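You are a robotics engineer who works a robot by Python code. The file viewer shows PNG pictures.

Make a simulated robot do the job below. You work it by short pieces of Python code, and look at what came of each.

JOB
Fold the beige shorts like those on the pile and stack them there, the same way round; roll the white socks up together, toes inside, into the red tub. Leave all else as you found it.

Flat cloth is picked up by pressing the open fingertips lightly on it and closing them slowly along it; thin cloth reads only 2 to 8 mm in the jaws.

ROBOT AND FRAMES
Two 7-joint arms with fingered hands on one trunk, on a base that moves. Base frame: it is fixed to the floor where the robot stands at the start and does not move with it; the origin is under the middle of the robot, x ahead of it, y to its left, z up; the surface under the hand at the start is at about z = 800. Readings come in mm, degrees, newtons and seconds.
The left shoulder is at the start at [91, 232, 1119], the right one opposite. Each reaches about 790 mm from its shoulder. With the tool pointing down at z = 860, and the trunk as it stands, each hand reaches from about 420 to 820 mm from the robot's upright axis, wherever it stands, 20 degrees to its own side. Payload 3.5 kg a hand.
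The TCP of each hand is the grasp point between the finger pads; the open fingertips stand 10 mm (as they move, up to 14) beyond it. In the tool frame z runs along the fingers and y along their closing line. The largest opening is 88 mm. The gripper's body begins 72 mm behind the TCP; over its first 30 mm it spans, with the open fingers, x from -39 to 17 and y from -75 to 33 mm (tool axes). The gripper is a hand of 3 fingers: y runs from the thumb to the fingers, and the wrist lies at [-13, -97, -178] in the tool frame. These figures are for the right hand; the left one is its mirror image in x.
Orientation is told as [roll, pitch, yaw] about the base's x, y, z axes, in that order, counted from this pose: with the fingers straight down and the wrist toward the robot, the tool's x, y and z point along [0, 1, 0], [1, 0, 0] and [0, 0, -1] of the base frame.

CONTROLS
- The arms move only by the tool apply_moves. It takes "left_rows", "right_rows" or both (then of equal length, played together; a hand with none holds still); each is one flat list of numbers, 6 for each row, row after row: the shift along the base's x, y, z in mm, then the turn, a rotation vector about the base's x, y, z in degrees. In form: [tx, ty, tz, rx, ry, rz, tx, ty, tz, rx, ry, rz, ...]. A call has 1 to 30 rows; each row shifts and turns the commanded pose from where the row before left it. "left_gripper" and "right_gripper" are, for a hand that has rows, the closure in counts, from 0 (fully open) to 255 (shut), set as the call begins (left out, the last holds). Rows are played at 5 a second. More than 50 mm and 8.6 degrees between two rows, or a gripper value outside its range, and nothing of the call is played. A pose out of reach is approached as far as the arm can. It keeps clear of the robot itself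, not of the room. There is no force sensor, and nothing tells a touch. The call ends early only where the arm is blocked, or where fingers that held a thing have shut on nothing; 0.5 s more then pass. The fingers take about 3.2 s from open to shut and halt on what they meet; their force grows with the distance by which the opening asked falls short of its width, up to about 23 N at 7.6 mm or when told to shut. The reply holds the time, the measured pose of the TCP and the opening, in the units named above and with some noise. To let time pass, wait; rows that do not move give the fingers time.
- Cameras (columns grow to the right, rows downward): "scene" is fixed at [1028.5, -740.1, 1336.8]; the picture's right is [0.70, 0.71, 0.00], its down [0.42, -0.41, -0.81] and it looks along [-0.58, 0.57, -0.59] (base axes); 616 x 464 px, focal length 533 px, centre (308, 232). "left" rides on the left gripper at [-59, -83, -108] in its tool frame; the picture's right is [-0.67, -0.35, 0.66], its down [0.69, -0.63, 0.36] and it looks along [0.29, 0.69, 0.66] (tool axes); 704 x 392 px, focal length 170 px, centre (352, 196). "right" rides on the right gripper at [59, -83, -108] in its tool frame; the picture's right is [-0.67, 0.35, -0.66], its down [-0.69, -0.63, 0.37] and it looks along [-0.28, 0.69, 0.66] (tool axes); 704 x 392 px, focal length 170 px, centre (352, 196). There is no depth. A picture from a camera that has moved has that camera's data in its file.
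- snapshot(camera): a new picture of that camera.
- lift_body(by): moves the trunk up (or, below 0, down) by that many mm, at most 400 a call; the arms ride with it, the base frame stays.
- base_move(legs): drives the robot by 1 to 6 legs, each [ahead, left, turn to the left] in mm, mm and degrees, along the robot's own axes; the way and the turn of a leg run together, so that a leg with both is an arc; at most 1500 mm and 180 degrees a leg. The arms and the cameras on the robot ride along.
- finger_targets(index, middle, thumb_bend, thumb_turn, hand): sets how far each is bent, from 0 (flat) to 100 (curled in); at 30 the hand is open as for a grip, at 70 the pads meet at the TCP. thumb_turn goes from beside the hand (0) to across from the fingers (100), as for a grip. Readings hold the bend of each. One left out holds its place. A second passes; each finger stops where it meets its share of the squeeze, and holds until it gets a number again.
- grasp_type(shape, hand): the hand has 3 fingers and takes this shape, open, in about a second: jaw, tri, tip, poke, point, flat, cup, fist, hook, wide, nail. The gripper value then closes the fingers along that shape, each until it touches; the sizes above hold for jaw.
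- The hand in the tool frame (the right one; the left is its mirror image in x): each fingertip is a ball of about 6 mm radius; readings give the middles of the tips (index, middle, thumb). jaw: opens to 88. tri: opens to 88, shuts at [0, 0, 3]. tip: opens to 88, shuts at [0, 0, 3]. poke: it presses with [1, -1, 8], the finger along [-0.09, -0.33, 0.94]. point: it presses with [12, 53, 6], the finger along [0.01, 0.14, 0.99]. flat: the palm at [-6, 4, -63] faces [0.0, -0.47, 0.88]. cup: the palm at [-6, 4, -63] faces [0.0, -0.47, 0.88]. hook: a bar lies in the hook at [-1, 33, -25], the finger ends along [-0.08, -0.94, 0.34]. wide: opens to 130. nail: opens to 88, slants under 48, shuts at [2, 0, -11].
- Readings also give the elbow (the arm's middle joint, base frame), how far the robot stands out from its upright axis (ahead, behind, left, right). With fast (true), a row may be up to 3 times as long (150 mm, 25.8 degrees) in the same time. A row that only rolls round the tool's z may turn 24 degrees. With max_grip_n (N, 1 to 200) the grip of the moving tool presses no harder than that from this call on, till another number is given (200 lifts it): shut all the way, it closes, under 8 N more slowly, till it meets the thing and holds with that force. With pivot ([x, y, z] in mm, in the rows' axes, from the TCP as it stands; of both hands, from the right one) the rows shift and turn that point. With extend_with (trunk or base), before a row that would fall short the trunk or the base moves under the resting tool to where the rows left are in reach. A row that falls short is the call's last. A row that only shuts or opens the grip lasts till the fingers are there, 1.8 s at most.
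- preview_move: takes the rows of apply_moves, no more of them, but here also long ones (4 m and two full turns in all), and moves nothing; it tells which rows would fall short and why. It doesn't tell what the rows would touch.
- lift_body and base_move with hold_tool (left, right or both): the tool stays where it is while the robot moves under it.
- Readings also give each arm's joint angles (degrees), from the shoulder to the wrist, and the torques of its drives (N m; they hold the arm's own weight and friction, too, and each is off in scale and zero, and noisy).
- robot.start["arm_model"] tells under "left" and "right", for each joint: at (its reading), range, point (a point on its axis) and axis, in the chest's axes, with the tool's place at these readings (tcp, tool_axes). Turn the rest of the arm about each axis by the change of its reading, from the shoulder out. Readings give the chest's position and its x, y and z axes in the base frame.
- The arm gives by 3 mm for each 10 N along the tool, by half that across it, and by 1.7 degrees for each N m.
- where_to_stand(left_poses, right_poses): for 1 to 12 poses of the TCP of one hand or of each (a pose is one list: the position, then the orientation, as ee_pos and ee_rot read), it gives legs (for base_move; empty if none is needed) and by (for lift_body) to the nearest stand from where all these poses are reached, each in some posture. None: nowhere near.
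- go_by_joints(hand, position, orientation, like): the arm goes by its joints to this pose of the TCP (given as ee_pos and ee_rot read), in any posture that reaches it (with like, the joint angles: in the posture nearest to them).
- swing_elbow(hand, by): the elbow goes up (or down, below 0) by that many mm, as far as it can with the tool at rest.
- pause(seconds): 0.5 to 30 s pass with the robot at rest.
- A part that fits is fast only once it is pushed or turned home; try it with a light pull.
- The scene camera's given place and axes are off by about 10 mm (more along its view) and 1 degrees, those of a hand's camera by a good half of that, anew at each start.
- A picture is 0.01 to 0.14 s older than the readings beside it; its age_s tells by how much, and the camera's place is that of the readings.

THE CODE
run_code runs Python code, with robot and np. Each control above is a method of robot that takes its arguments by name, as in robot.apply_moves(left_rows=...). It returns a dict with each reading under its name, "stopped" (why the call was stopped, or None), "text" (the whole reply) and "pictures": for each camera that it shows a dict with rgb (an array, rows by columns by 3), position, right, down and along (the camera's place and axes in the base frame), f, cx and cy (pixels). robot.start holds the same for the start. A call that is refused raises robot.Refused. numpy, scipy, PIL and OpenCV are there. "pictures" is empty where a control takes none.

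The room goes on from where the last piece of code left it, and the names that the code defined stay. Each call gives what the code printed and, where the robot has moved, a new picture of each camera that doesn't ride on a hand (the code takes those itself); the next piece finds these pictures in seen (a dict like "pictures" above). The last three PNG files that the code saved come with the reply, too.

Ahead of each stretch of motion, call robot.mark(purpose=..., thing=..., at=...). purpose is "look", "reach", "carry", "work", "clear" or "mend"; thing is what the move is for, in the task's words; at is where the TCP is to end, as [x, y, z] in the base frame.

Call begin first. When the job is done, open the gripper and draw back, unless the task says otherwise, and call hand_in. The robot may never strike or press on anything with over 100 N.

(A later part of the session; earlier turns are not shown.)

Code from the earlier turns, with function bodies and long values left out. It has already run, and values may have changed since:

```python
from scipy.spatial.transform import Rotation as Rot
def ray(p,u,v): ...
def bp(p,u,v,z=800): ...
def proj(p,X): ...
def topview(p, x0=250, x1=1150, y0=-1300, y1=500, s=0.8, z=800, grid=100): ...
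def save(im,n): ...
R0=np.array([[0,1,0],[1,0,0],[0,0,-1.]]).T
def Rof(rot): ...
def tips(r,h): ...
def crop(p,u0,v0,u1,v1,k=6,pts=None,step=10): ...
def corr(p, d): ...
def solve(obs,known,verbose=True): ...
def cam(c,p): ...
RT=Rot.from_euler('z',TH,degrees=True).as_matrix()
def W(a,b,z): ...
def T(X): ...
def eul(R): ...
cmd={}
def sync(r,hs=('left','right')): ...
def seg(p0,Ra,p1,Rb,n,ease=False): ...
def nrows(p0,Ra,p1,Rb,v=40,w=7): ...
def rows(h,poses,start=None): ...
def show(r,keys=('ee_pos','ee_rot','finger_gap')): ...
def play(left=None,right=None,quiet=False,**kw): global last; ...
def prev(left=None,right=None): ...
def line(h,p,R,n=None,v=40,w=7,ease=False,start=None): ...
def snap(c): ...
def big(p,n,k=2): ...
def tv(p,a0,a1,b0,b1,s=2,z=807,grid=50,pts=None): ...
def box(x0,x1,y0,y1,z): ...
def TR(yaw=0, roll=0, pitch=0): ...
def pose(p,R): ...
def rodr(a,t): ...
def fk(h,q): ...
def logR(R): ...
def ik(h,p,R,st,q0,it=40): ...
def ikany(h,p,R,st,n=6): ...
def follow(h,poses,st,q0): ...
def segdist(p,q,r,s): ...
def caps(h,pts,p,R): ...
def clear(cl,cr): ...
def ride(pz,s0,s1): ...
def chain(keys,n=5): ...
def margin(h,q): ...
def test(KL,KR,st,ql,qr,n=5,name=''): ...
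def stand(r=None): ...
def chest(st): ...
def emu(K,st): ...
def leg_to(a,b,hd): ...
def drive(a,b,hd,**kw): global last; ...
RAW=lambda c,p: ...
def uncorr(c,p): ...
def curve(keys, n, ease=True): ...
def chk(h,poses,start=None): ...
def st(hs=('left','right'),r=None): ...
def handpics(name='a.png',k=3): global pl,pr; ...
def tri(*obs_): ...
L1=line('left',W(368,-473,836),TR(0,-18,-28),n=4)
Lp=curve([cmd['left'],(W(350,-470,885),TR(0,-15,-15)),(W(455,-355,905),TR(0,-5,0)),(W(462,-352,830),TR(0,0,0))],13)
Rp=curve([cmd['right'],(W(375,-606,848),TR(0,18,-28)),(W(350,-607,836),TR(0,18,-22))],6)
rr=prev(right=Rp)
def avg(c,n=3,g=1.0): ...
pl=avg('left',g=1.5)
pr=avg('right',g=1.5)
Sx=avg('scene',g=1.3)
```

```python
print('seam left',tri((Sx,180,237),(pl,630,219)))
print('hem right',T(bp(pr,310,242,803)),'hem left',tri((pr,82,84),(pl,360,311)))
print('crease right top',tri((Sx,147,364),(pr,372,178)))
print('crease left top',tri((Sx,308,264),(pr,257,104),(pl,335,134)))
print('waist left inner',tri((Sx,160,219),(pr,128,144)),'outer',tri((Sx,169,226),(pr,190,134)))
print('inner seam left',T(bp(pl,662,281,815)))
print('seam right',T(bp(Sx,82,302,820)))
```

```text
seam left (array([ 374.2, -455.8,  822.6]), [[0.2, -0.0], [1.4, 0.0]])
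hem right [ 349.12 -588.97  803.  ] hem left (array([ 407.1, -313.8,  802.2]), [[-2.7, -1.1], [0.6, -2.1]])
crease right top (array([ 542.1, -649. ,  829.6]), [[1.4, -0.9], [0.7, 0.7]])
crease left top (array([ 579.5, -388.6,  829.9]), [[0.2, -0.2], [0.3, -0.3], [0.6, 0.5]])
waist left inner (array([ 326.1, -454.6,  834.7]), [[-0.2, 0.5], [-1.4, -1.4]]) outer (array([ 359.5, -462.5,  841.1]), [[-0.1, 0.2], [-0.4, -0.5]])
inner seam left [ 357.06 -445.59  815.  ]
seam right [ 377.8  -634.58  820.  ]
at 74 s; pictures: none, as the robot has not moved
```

```python
robot.mark(purpose='clear',thing='let go of the waistband of the beige shorts',at=[float(x) for x in W(333,-607,842)])
Rp=line('right',W(334,-607,840),TR(0,18,-18),n=4)
rr=prev(right=Rp)
r=play(right=Rp,right_gripper=190); st(['right'])
def TY(yaw,roll=0,pitch=0):
    # roll and pitch about the hand's own (yawed) axes
    return RT@Rot.from_euler('z',yaw,degrees=True).as_matrix()@Rot.from_euler('x',roll,degrees=True).as_matrix()@Rot.from_euler('y',pitch,degrees=True).as_matrix()@R0
robot.mark(purpose='reach',thing='crease of the folded beige shorts',at=[float(x) for x in W(565,-425,817)])
Lp=curve([cmd['left'],(W(462,-346,900),TY(0,0,3)),(W(555,-420,905),TY(-8,-6,10)),(W(563,-425,862),TY(-10,-8,13))],13)
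Rp=curve([cmd['right'],(W(325,-607,915),TY(0,15,-8)),(W(510,-612,925),TY(-8,8,8)),(W(530,-615,862),TY(-10,8,13))],13)
print(chk('left',Lp),chk('right',Rp)); rr=prev(Lp,Rp)
if 'every row is in reach' in rr['text']:
    r=play(Lp,Rp,left_gripper=110,right_gripper=110); st()
    pl=avg('left',g=1.3); pr=avg('right',g=1.3); Sx=avg('scene',g=1.2)
    save(crop(Sx,20,150,440,464,3),'c.png')
    save(np.hstack([tv(p,440,640,-680,-340,2.4,z=818,grid=20) for p in (pl,pr)]),'a.png')
    save(tv(Sx,300,700,-700,-270,2.6,z=815,grid=20),'b.png')
```

```text
every row is in reach
right fingertips at the last pose, as now bent (base frame): [[401.0, -562.0, 838.0], [407.0, -575.0, 835.0], [391.0, -568.0, 833.0]]
t 75.4 stopped None base [-5.4, -545.6, 6.7]
  left [[496.8, -293.2, 813.9], [-0.2, 0.1, 6.5], 67.4] T [ 461.6 -345.9  813.9] err [ 0.6  0.1 -0.6] elbow [233.0, -60.0, 1043.0]
  right [[399.7, -566.5, 839.3], [18.9, -17.3, 0.7], 22.8] T [ 335.1 -606.9  839.3] err [ 1.1  0.2 -0.7] elbow [226.9, -898.0, 850.0]
right tips [[352.3, -601.7, 842.5], [352.7, -616.8, 839.2], [318.6, -604.3, 831.5]] bend [59.0, 59.0, 59.0, 100.0] gap 22.8 tq [6.49, 1.32, 3.07, 4.42, -0.3, 0.06, 0.04]
(13, np.float64(18.3), np.float64(2.2)) (13, np.float64(27.5), np.float64(3.6))
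every row is in reach
left fingertips at the last pose, as now bent (base frame): [[645.0, -369.0, 850.0], [646.0, -355.0, 848.0], [568.0, -357.0, 867.0]]
right fingertips at the last pose, as now bent (base frame): [[612.0, -548.0, 855.0], [612.0, -562.0, 853.0], [577.0, -552.0, 862.0]]
t 78.6 stopped None base [-5.4, -545.6, 6.7]
  left [[607.4, -360.1, 861.1], [-8.3, 12.8, -5.5], 49.4] T [ 564.2 -424.6  861.1] err [ 1.2  0.6 -0.9] elbow [317.0, -150.0, 1056.0]
  right [[595.4, -552.5, 861.2], [8.0, 13.0, -2.0], 48.5] T [ 531.2 -614.5  861.2] err [ 1.1  0.6 -0.8] elbow [349.0, -757.0, 915.0]
left tips [[591.2, -436.0, 852.4], [594.6, -422.7, 850.3], [533.9, -419.4, 866.1]] bend [48.0, 47.0, 48.0, 100.0] gap 49.4 tq [16.34, 4.08, 4.87, -1.97, 0.2, 0.25, 0.05]
right tips [[561.4, -614.1, 852.1], [558.8, -628.8, 849.6], [499.7, -609.9, 866.2]] bend [47.0, 47.0, 48.0, 100.0] gap 48.5 tq [13.57, 1.55, 2.69, 4.57, -0.12, 0.26, 0.01]
at 79 s; pictures: scene, c.png, a.png, b.png
```

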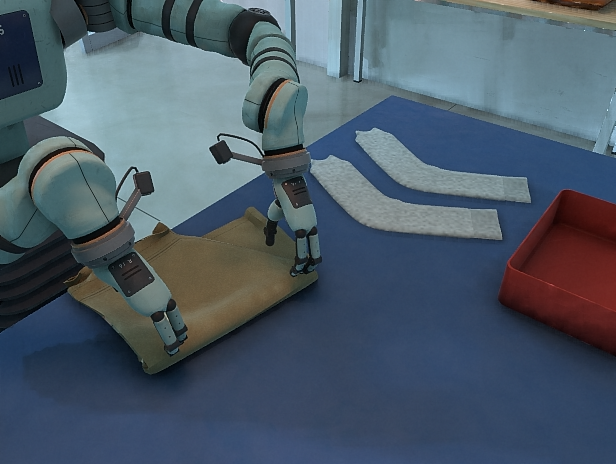

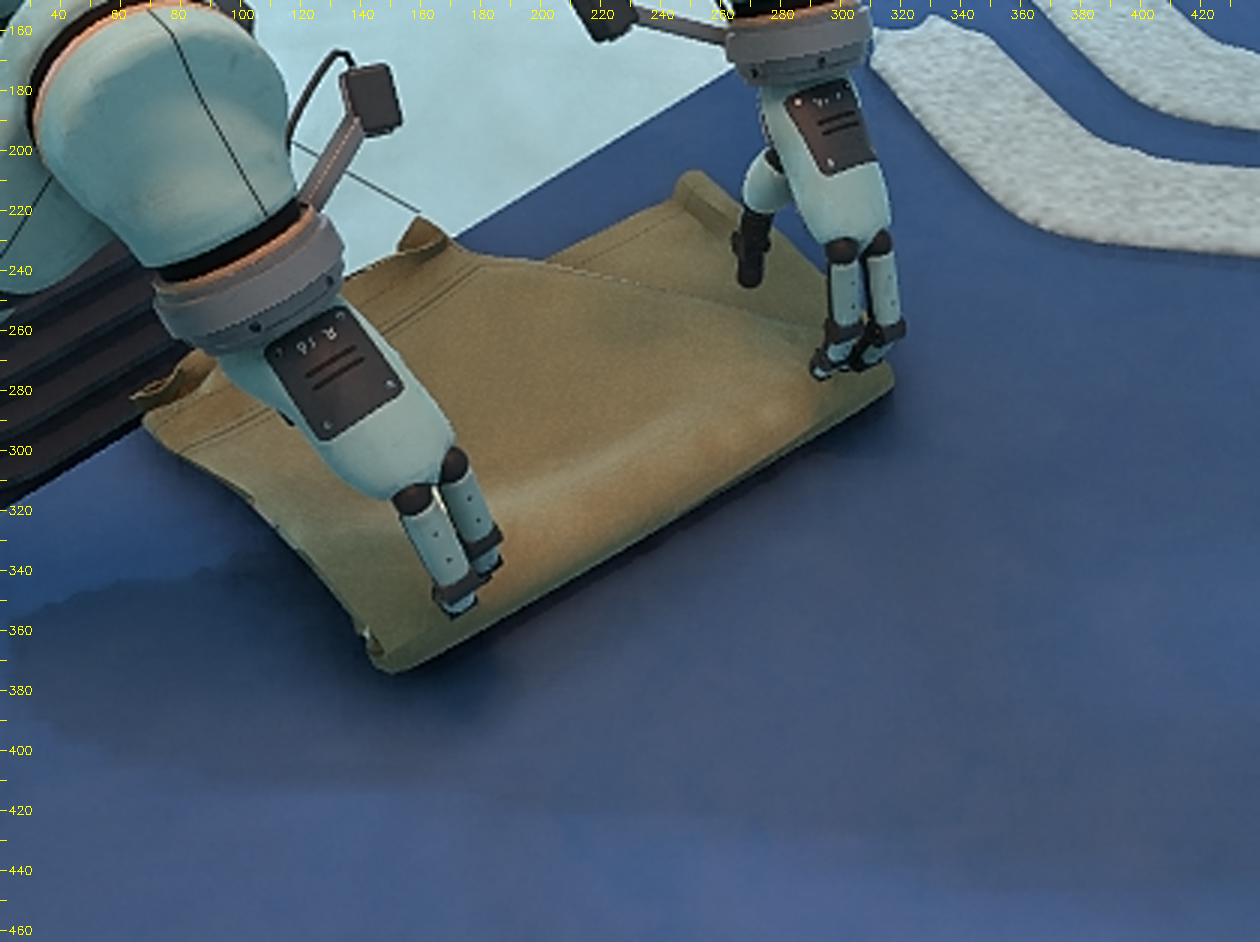

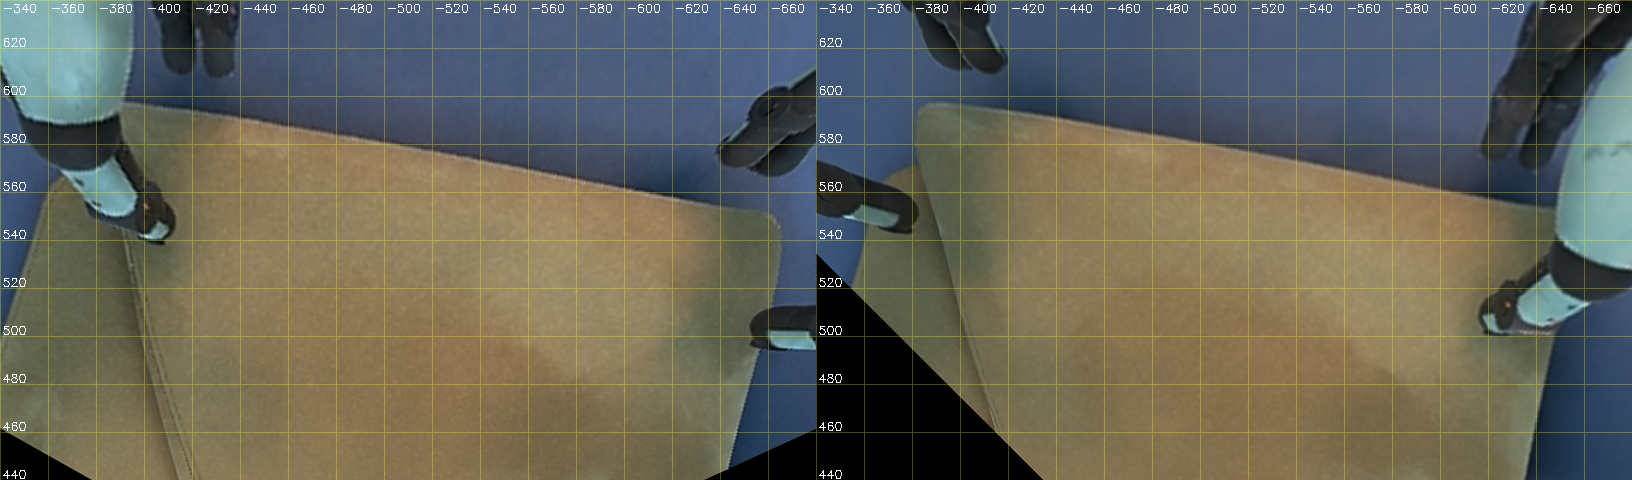

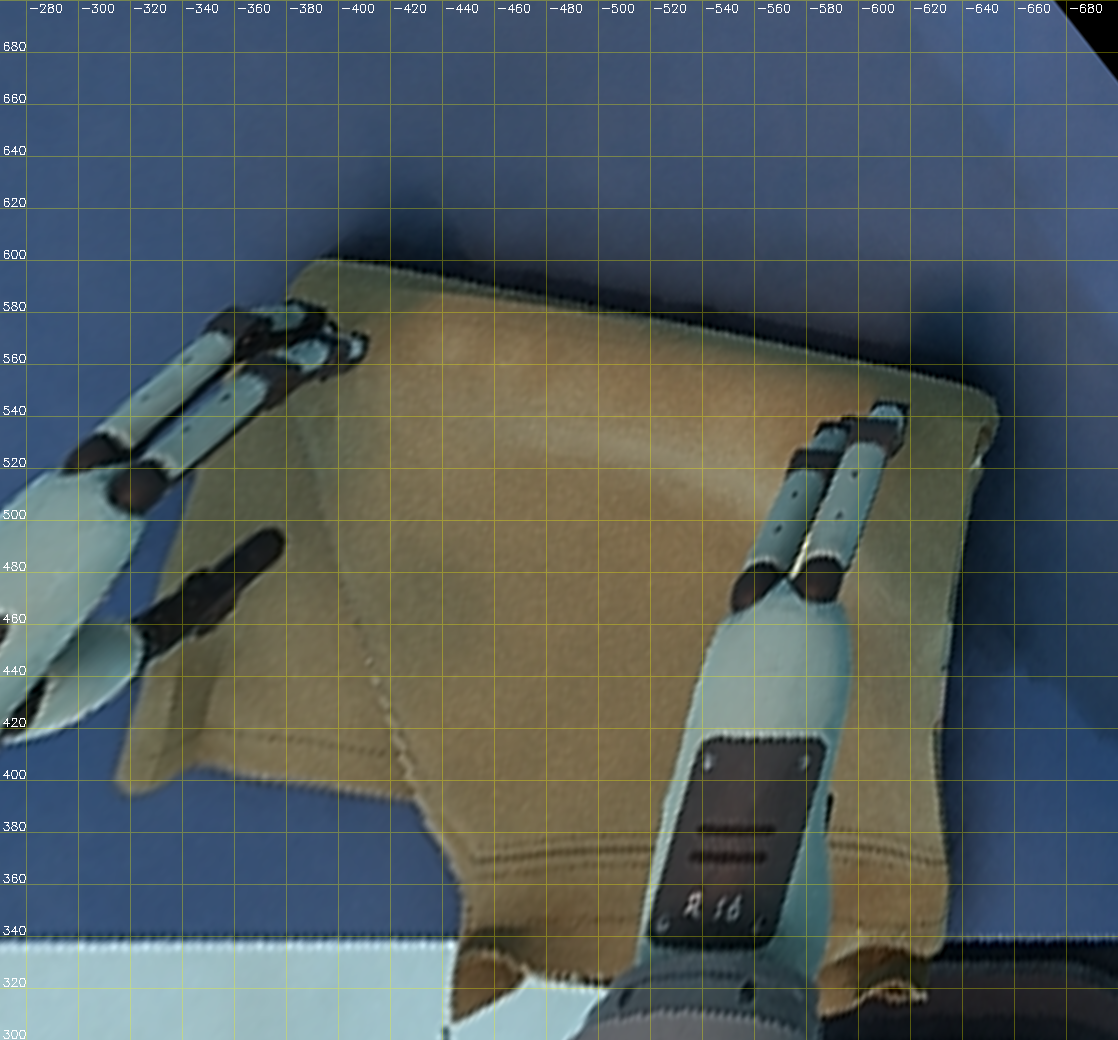

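```python
RL=TY(-10,-8,13); RR=TY(-10,8,13)
Lp=curve([cmd['left'],(W(573,-427,850),RL),(W(572,-427,818),RL)],5); Rp=curve([cmd['right'],(W(539,-606,850),RR),(W(538,-606,818),RR)],5)
r=play(Lp,Rp); st(); Sx=snap('scene'); save(crop(Sx,100,230,340,400,5),'b.png')
robot.mark(purpose='work',thing='pinch the crease of the folded beige shorts',at=[float(x) for x in W(555,-424,817)])
Lp=line('left',W(556,-424,816.5),RL,n=8); Rp=line('right',W(522,-603,816.5),RR,n=8)
r=play(Lp+[Lp[-1]]*2,Rp+[Rp[-1]]*2,left_gripper=255,right_gripper=255); st(); handpics()
Sx=avg('scene',g=1.2); save(crop(Sx,100,230,340,400,5),'c.png')
```

```text
t 79.9 stopped None base [-5.4, -545.6, 6.7]
  left [[616.5, -361.4, 817.9], [-8.2, 12.7, -5.6], 49.4] T [ 573.1 -426.9  817.9] err [ 1.1  0.3 -0.1] elbow [319.0, -164.0, 1032.0]
  right [[602.1, -542.7, 818.3], [8.0, 12.8, -2.0], 48.7] T [ 538.9 -605.5  818.3] err [0.9 0.6 0.3] elbow [343.0, -758.0, 908.0]
left tips [[600.1, -438.3, 809.2], [603.5, -425.1, 807.2], [542.8, -421.6, 822.8]] bend [48.0, 48.0, 48.0, 100.0] gap 49.4 tq [13.84, 3.88, 2.91, -2.46, 0.25, 0.0, 0.04]
right tips [[569.1, -605.1, 809.3], [566.7, -617.7, 807.3], [507.4, -600.9, 823.1]] bend [47.0, 47.0, 48.0, 100.0] gap 48.7 tq [11.71, 1.1, 1.92, 3.39, 0.18, 0.16, -0.05]
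t 82.5 stopped None base [-5.4, -545.6, 6.7]
  left [[600.4, -360.4, 816.3], [-8.2, 12.8, -5.5], 2.6] T [ 557.2 -424.1  816.3] err [ 1.2  0.  -0.2] elbow [312.0, -151.0, 1031.0]
  right [[586.1, -541.3, 816.2], [8.1, 13.0, -2.0], 1.4] T [ 523.2 -602.3  816.2] err [ 1.1  0.8 -0.3] elbow [334.0, -759.0, 898.0]
left tips [[559.6, -429.6, 812.3], [560.7, -416.8, 809.8], [539.1, -420.8, 817.2]] bend [66.0, 71.0, 61.0, 100.0] gap 2.6 tq [14.3, 4.75, 3.37, -2.01, 0.08, -0.25, -0.01]
right tips [[525.4, -597.6, 813.2], [523.3, -611.9, 809.9], [503.2, -598.4, 817.5]] bend [69.0, 70.0, 61.0, 100.0] gap 1.4 tq [11.86, 0.83, 2.25, 3.42, 0.09, -0.16, -0.12]
at 83 s; pictures: scene, b.png, a.png, c.png
```

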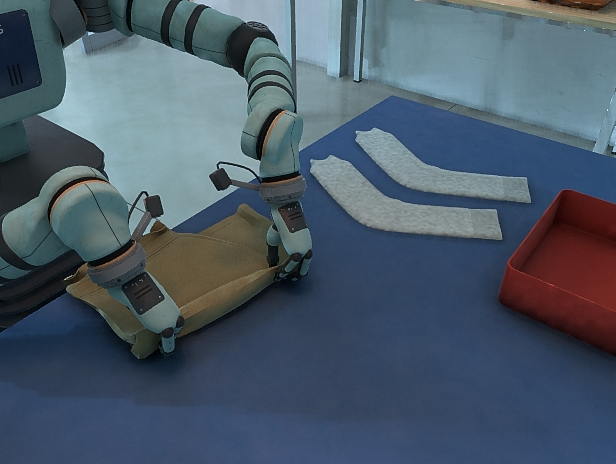

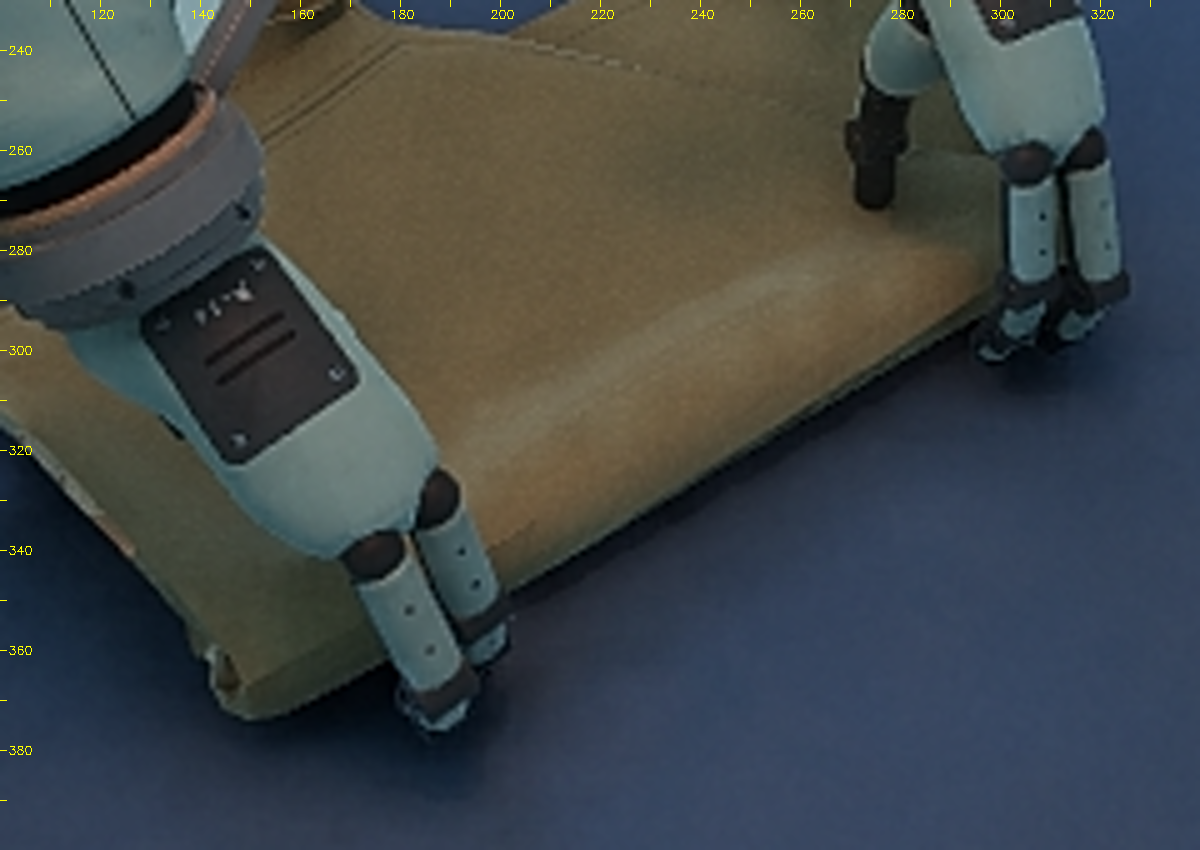

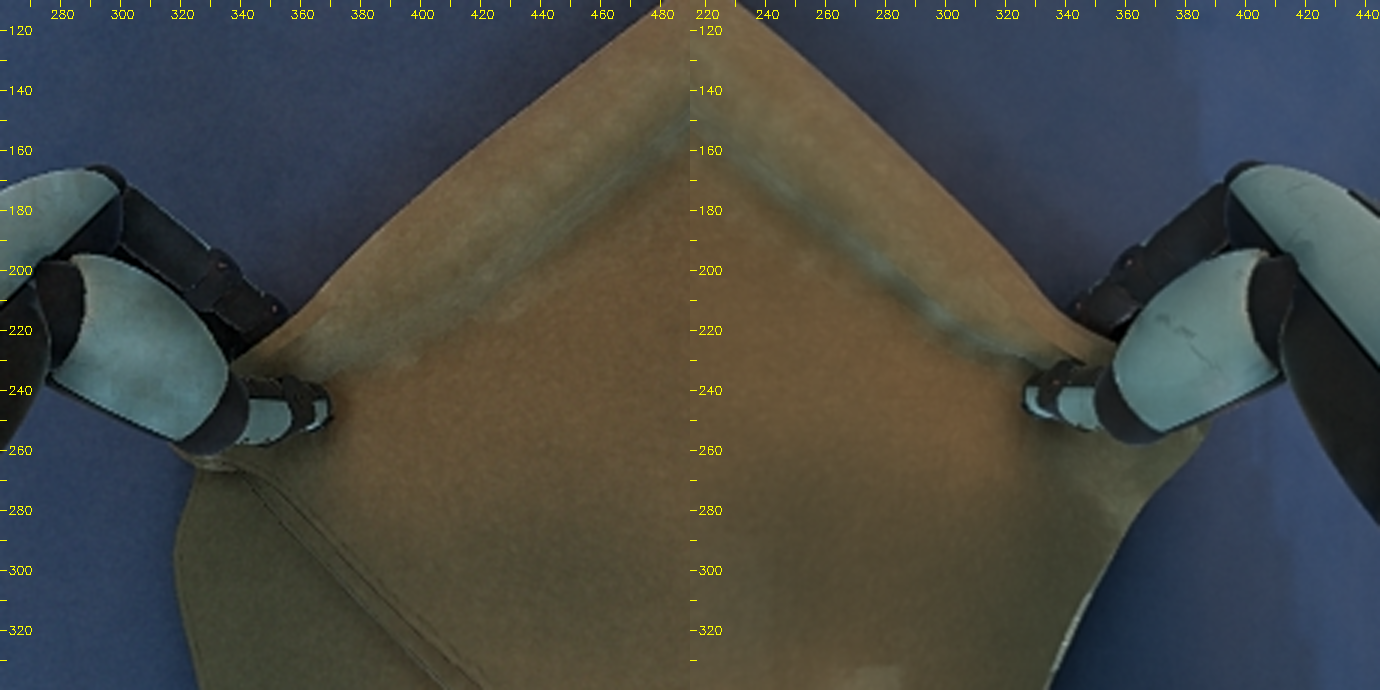

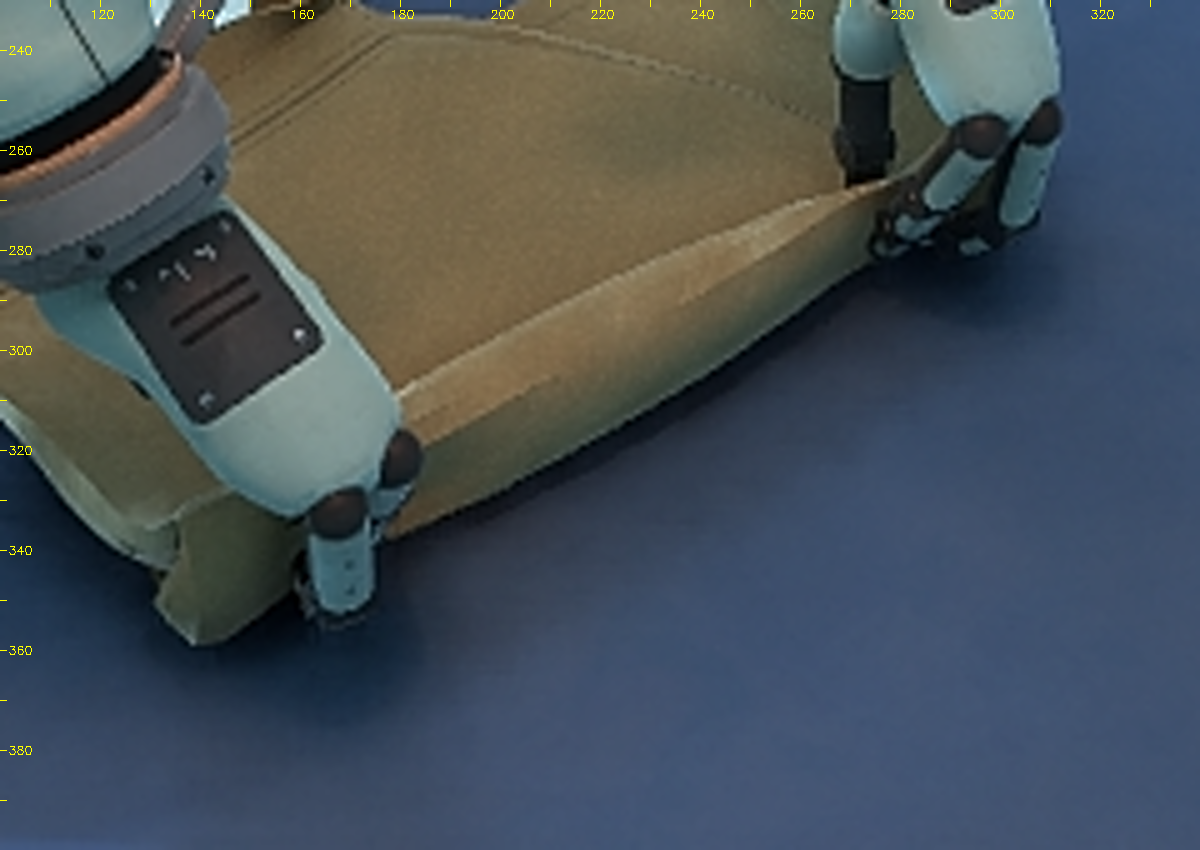

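```python
robot.mark(purpose='carry',thing='folded beige shorts onto the pile',at=[float(x) for x in W(755,-1044,843)])
dLR=np.linalg.norm(cmd['left'][0]-cmd['right'][0]); print(dLR)
def pair(a,b,z,yaw,pitch,roll=8):
    c=W(a,b,z); e=RT@np.array([-np.sin(np.radians(yaw)),np.cos(np.radians(yaw)),0])*dLR/2
    return (c+e,TY(yaw,-roll,pitch)),(c-e,TY(yaw,roll,pitch))
K=[pair(535,-515,870,-10,13)]
r=play(line('left',*K[0][0],n=3),line('right',*K[0][1],n=3)); st()
Sx=snap('scene'); save(crop(Sx,20,150,440,464,3),'b.png')
```

```text
182.20043907740728
t 84.3 stopped None base [-5.4, -545.6, 6.7]
  left [[595.2, -361.7, 868.6], [-8.2, 12.8, -5.5], 0.0] T [ 551.9 -424.8  868.6] err [ 1.   0.6 -1.4] elbow [313.0, -142.0, 1059.0]
  right [[583.7, -542.9, 868.4], [8.0, 13.0, -2.0], 0.0] T [ 520.6 -603.7  868.4] err [ 1.3  1.2 -1.6] elbow [345.0, -746.0, 911.0]
left tips [[550.6, -430.1, 866.3], [554.4, -415.5, 863.7], [536.4, -422.1, 869.9]] bend [71.0, 71.0, 63.0, 100.0] gap 0.0 tq [15.75, 5.65, 4.68, -1.77, -0.02, 0.08, 0.08]
right tips [[519.5, -598.3, 867.8], [518.1, -612.7, 864.1], [504.7, -600.9, 868.5]] bend [71.0, 71.0, 64.0, 100.0] gap 0.0 tq [13.59, 1.1, 3.05, 4.33, -0.16, -0.02, -0.03]
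at 84 s; pictures: scene, b.png
```

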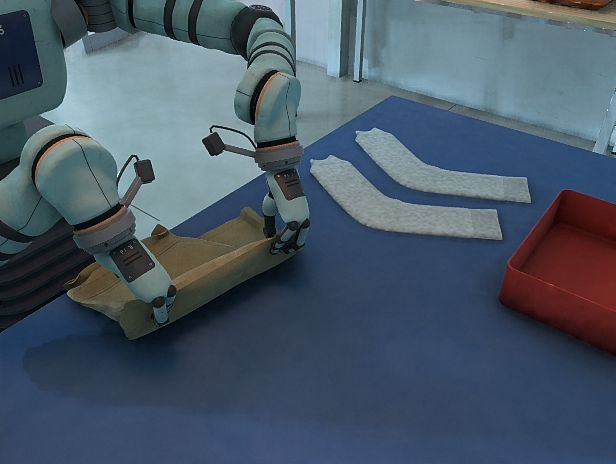

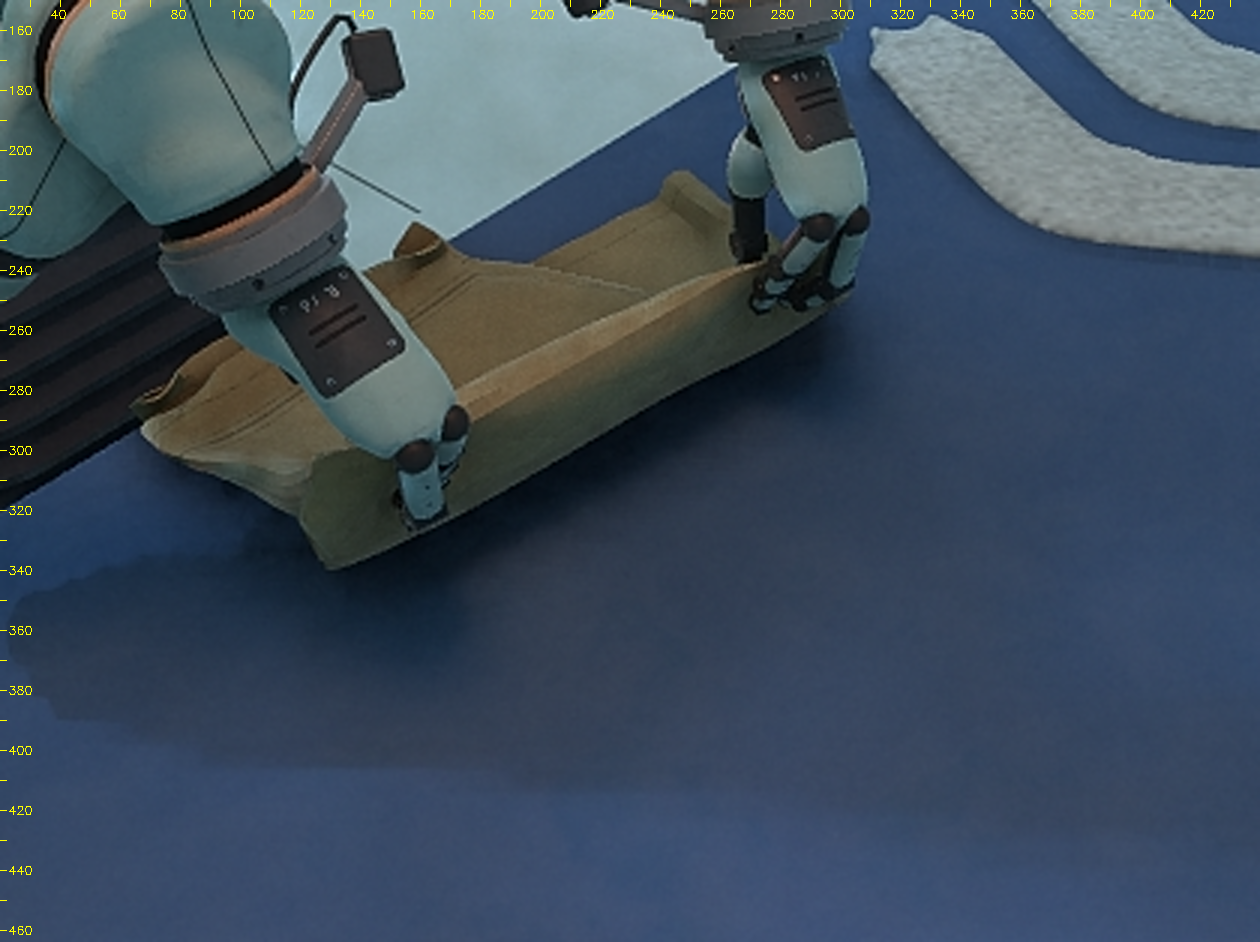

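```python
s1=(100,-1100,-4,stand()[3])
K=[(cmd['left'],cmd['right']),pair(510,-530,1000,-4,16),pair(450,-545,1085,4,20)]
Lp=curve([k[0] for k in K],10); Rp=curve([k[1] for k in K],10)
E=[pair(585,-1135,1050,0,20),pair(755,-1135,845,0,22)]
print(T(ride(Lp[-1],stand(),s1)[0]),T(ride(Rp[-1],stand(),s1)[0]))
rr=prev(Lp+emu([e[0] for e in E],s1),Rp+emu([e[1] for e in E],s1))
if 'every row is in reach' in rr['text']:
    r=play(Lp,Rp); st(); Sx=avg('scene',g=1.2); save(crop(Sx,0,50,340,400,3),'b.png'); pl=snap('left'); pr=snap('right'); big(pl,'a.png'); big(pr,'c.png')
```

```text
[  614.08 -1051.72  1085.  ] [  612.81 -1233.92  1085.  ]
every row is in reach
left fingertips at the last pose, as now bent (base frame): [[629.0, -373.0, 842.0], [627.0, -359.0, 840.0], [613.0, -371.0, 847.0]]
right fingertips at the last pose, as now bent (base frame): [[660.0, -543.0, 843.0], [664.0, -557.0, 840.0], [647.0, -551.0, 847.0]]
t 86.8 stopped None base [-5.4, -545.6, 6.7]
  left [[492.2, -402.9, 1084.0], [-8.3, 19.9, 7.5], 0.0] T [ 445.  -454.5 1084. ] err [ 1.4 -0.2 -1. ] elbow [295.0, -138.0, 1216.0]
  right [[525.0, -581.6, 1083.8], [8.5, 19.7, 12.9], 0.0] T [ 458.  -635.7 1083.8] err [ 1.6  0.4 -1.2] elbow [406.0, -850.0, 1126.0]
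left tips [[444.7, -460.0, 1081.8], [444.7, -444.9, 1079.1], [428.9, -453.8, 1086.3]] bend [71.0, 71.0, 63.0, 100.0] gap 0.0 tq [14.71, 3.42, 4.39, -4.39, 0.04, -0.14, 0.07]
right tips [[455.5, -630.8, 1083.5], [457.4, -645.1, 1079.6], [442.5, -635.3, 1086.9]] bend [71.0, 71.0, 64.0, 100.0] gap 0.0 tq [14.59, 3.51, 5.8, 0.14, -0.21, -0.16, -0.09]
at 89 s; pictures: scene, b.png, a.png, c.png
```

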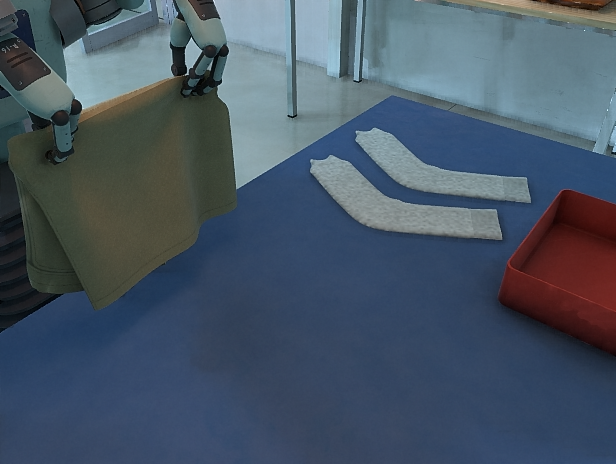

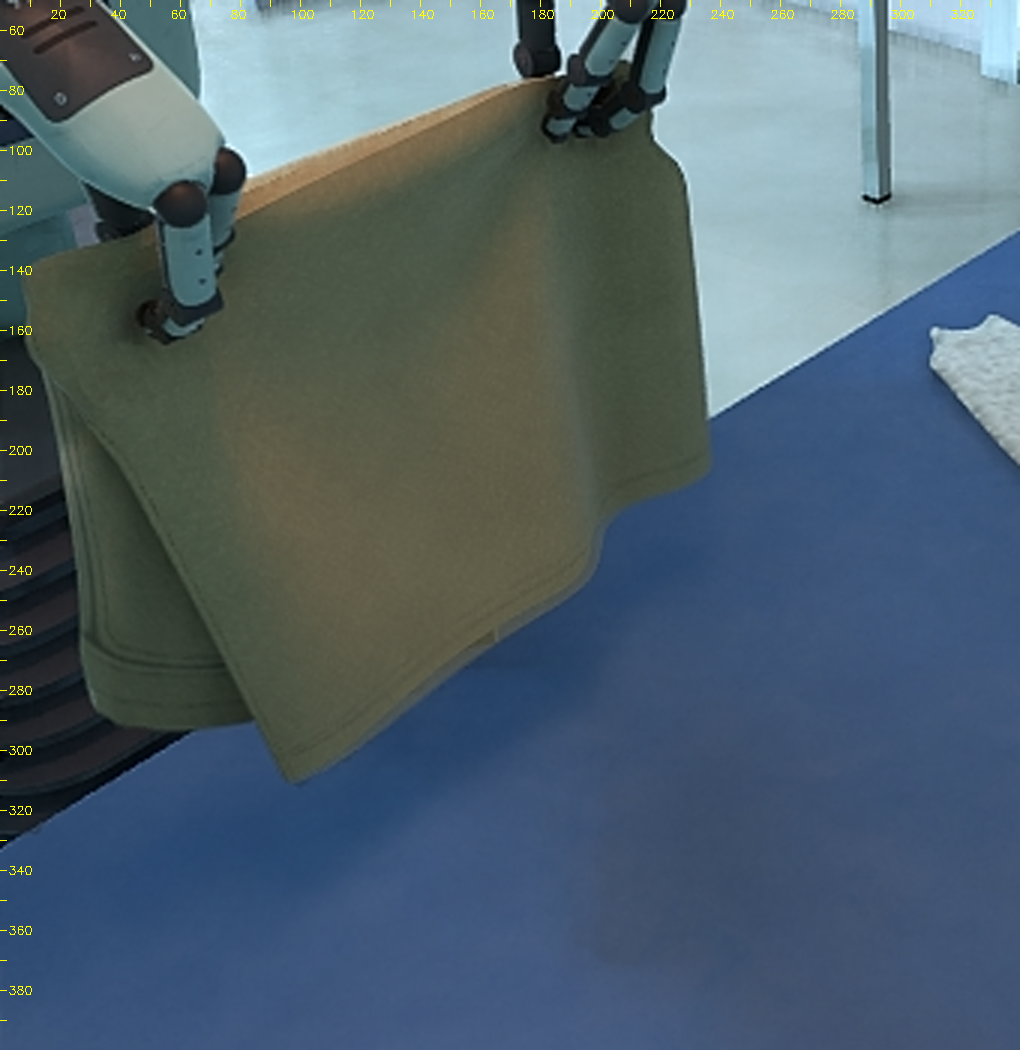

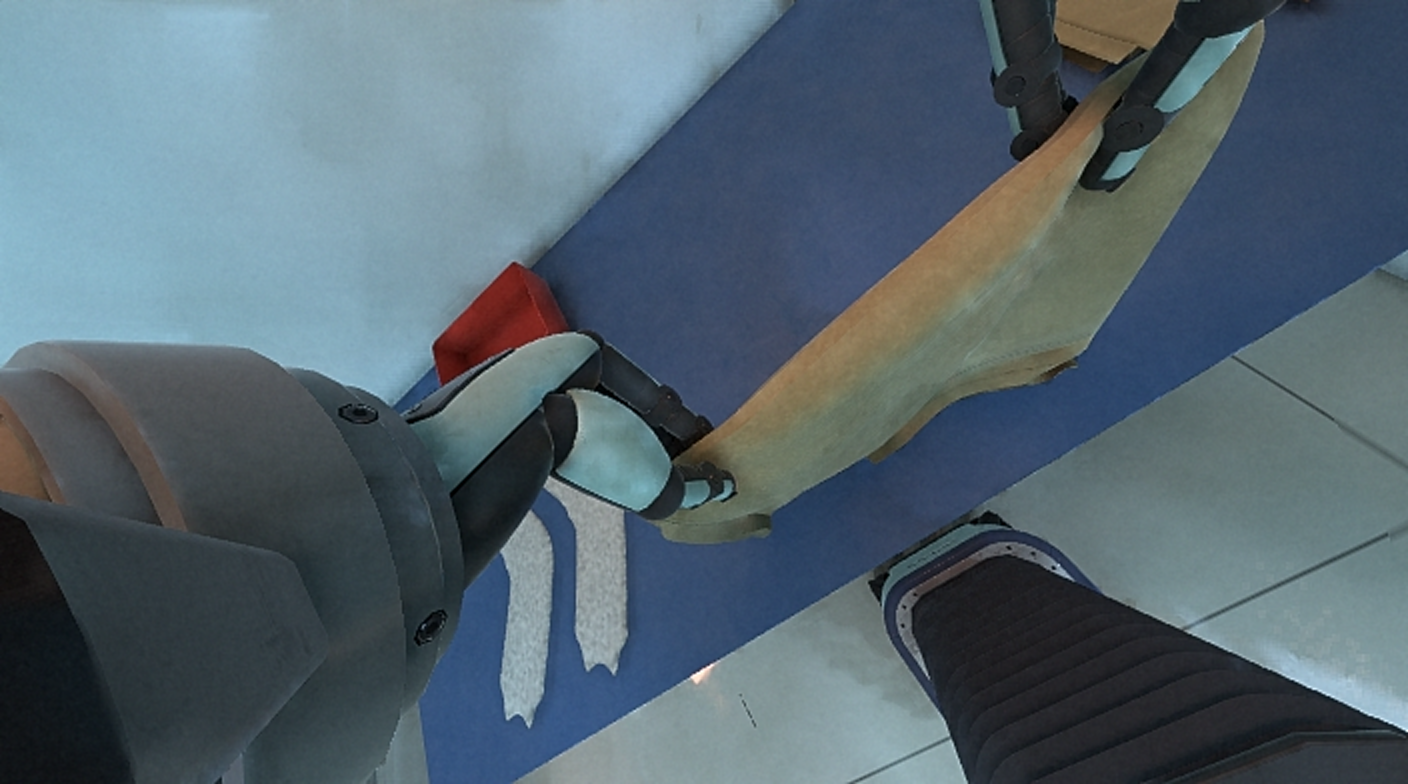

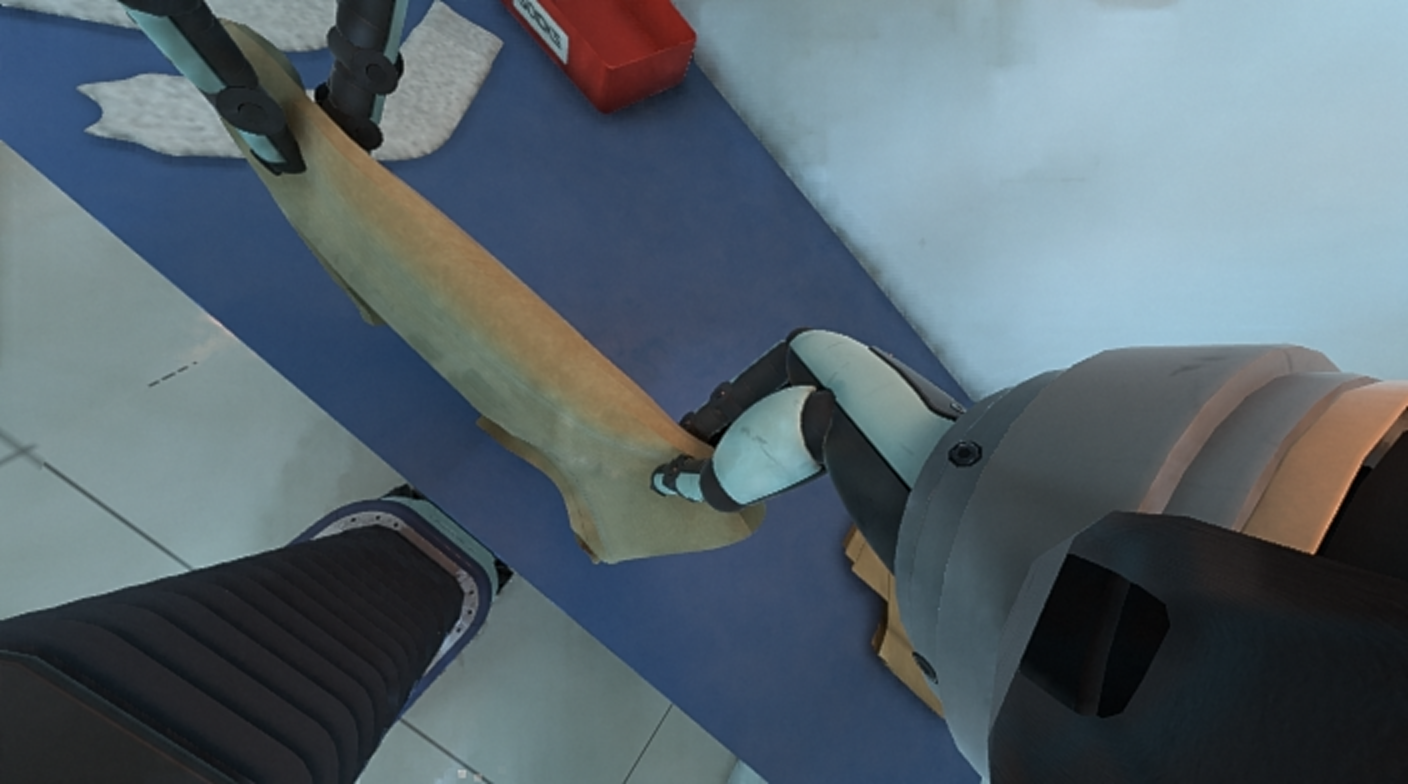

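```python
print('waist right',tri((Sx,38,291),(pl,543,175),(pr,299,281)))
print('leg left corner',tri((Sx,236,206),(pl,385,263)))
def onplane(p,u,v,axis,val):
    o=T(p['position']); d=T(ray(p,u,v)); return (o+d*(val-o[axis])/d[axis]).round(0)
for b in (-670,-650,-630): print('hem right',onplane(Sx,98,311,1,b))
for a in (440,460,480): print('hem mid',onplane(Sx,195,245,0,a))
print('crease right end',tri((Sx,8,138),(pl,630,22),(pr,380,262)))
```

```text
waist right (array([ 390. , -689. ,  891.6]), [[-4.9, -2.0], [-7.0, 3.4], [2.9, 0.3]])
leg left corner (array([ 416.5, -389.3,  857.7]), [[-9.0, 3.3], [-7.2, -0.3]])
hem right [ 504. -670.  910.]
hem right [ 456. -650.  864.]
hem right [ 407. -630.  817.]
hem mid [ 440. -479.  853.]
hem mid [ 460. -494.  872.]
hem mid [ 480. -508.  891.]
crease right end (array([ 446.8, -672.6, 1105.1]), [[2.2, 1.0], [-1.4, -10.4], [-5.1, 5.6]])
at 89 s; pictures: none, as the robot has not moved
```

```python
r=drive(95,-1100,-4); st()
pl=avg('left',g=1.3); pr=avg('right',g=1.3); big(pl,'a.png'); big(pr,'b.png')
save(np.hstack([tv(p,450,870,-1340,-940,2,z=823,grid=20) for p in (pl,pr)]),'c.png')
```

```text
leg [ 177.7 -553.1   -4.4]
t 95.4 stopped None base [210.7, -1075.8, 1.8]
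  left [[721.1, -977.4, 1083.6], [-8.3, 19.9, 2.8], 0.0] T [  609.5 -1050.6  1083.6] err [0. 0. 0.] elbow [546.0, -697.0, 1216.0]
  right [[738.7, -1158.0, 1083.5], [8.5, 19.7, 8.6], 0.0] T [  607.2 -1232.1  1083.5] err [0. 0. 0.] elbow [597.0, -1415.0, 1126.0]
stand [   91.4 -1092.4    -4.5    -0.9]
left tips [[608.7, -1056.1, 1081.4], [610.0, -1041.0, 1078.7], [593.5, -1048.6, 1085.9]] bend [71.0, 71.0, 63.0, 100.0] gap 0.0 tq [14.43, 3.92, 4.79, -3.7, 0.04, 0.01, 0.09]
right tips [[605.0, -1227.0, 1083.2], [605.8, -1241.4, 1079.3], [591.7, -1230.5, 1086.6]] bend [71.0, 71.0, 64.0, 100.0] gap 0.0 tq [15.3, 4.22, 5.6, 0.74, -0.06, 0.01, -0.01]
at 97 s; pictures: scene, a.png, b.png, c.png
```

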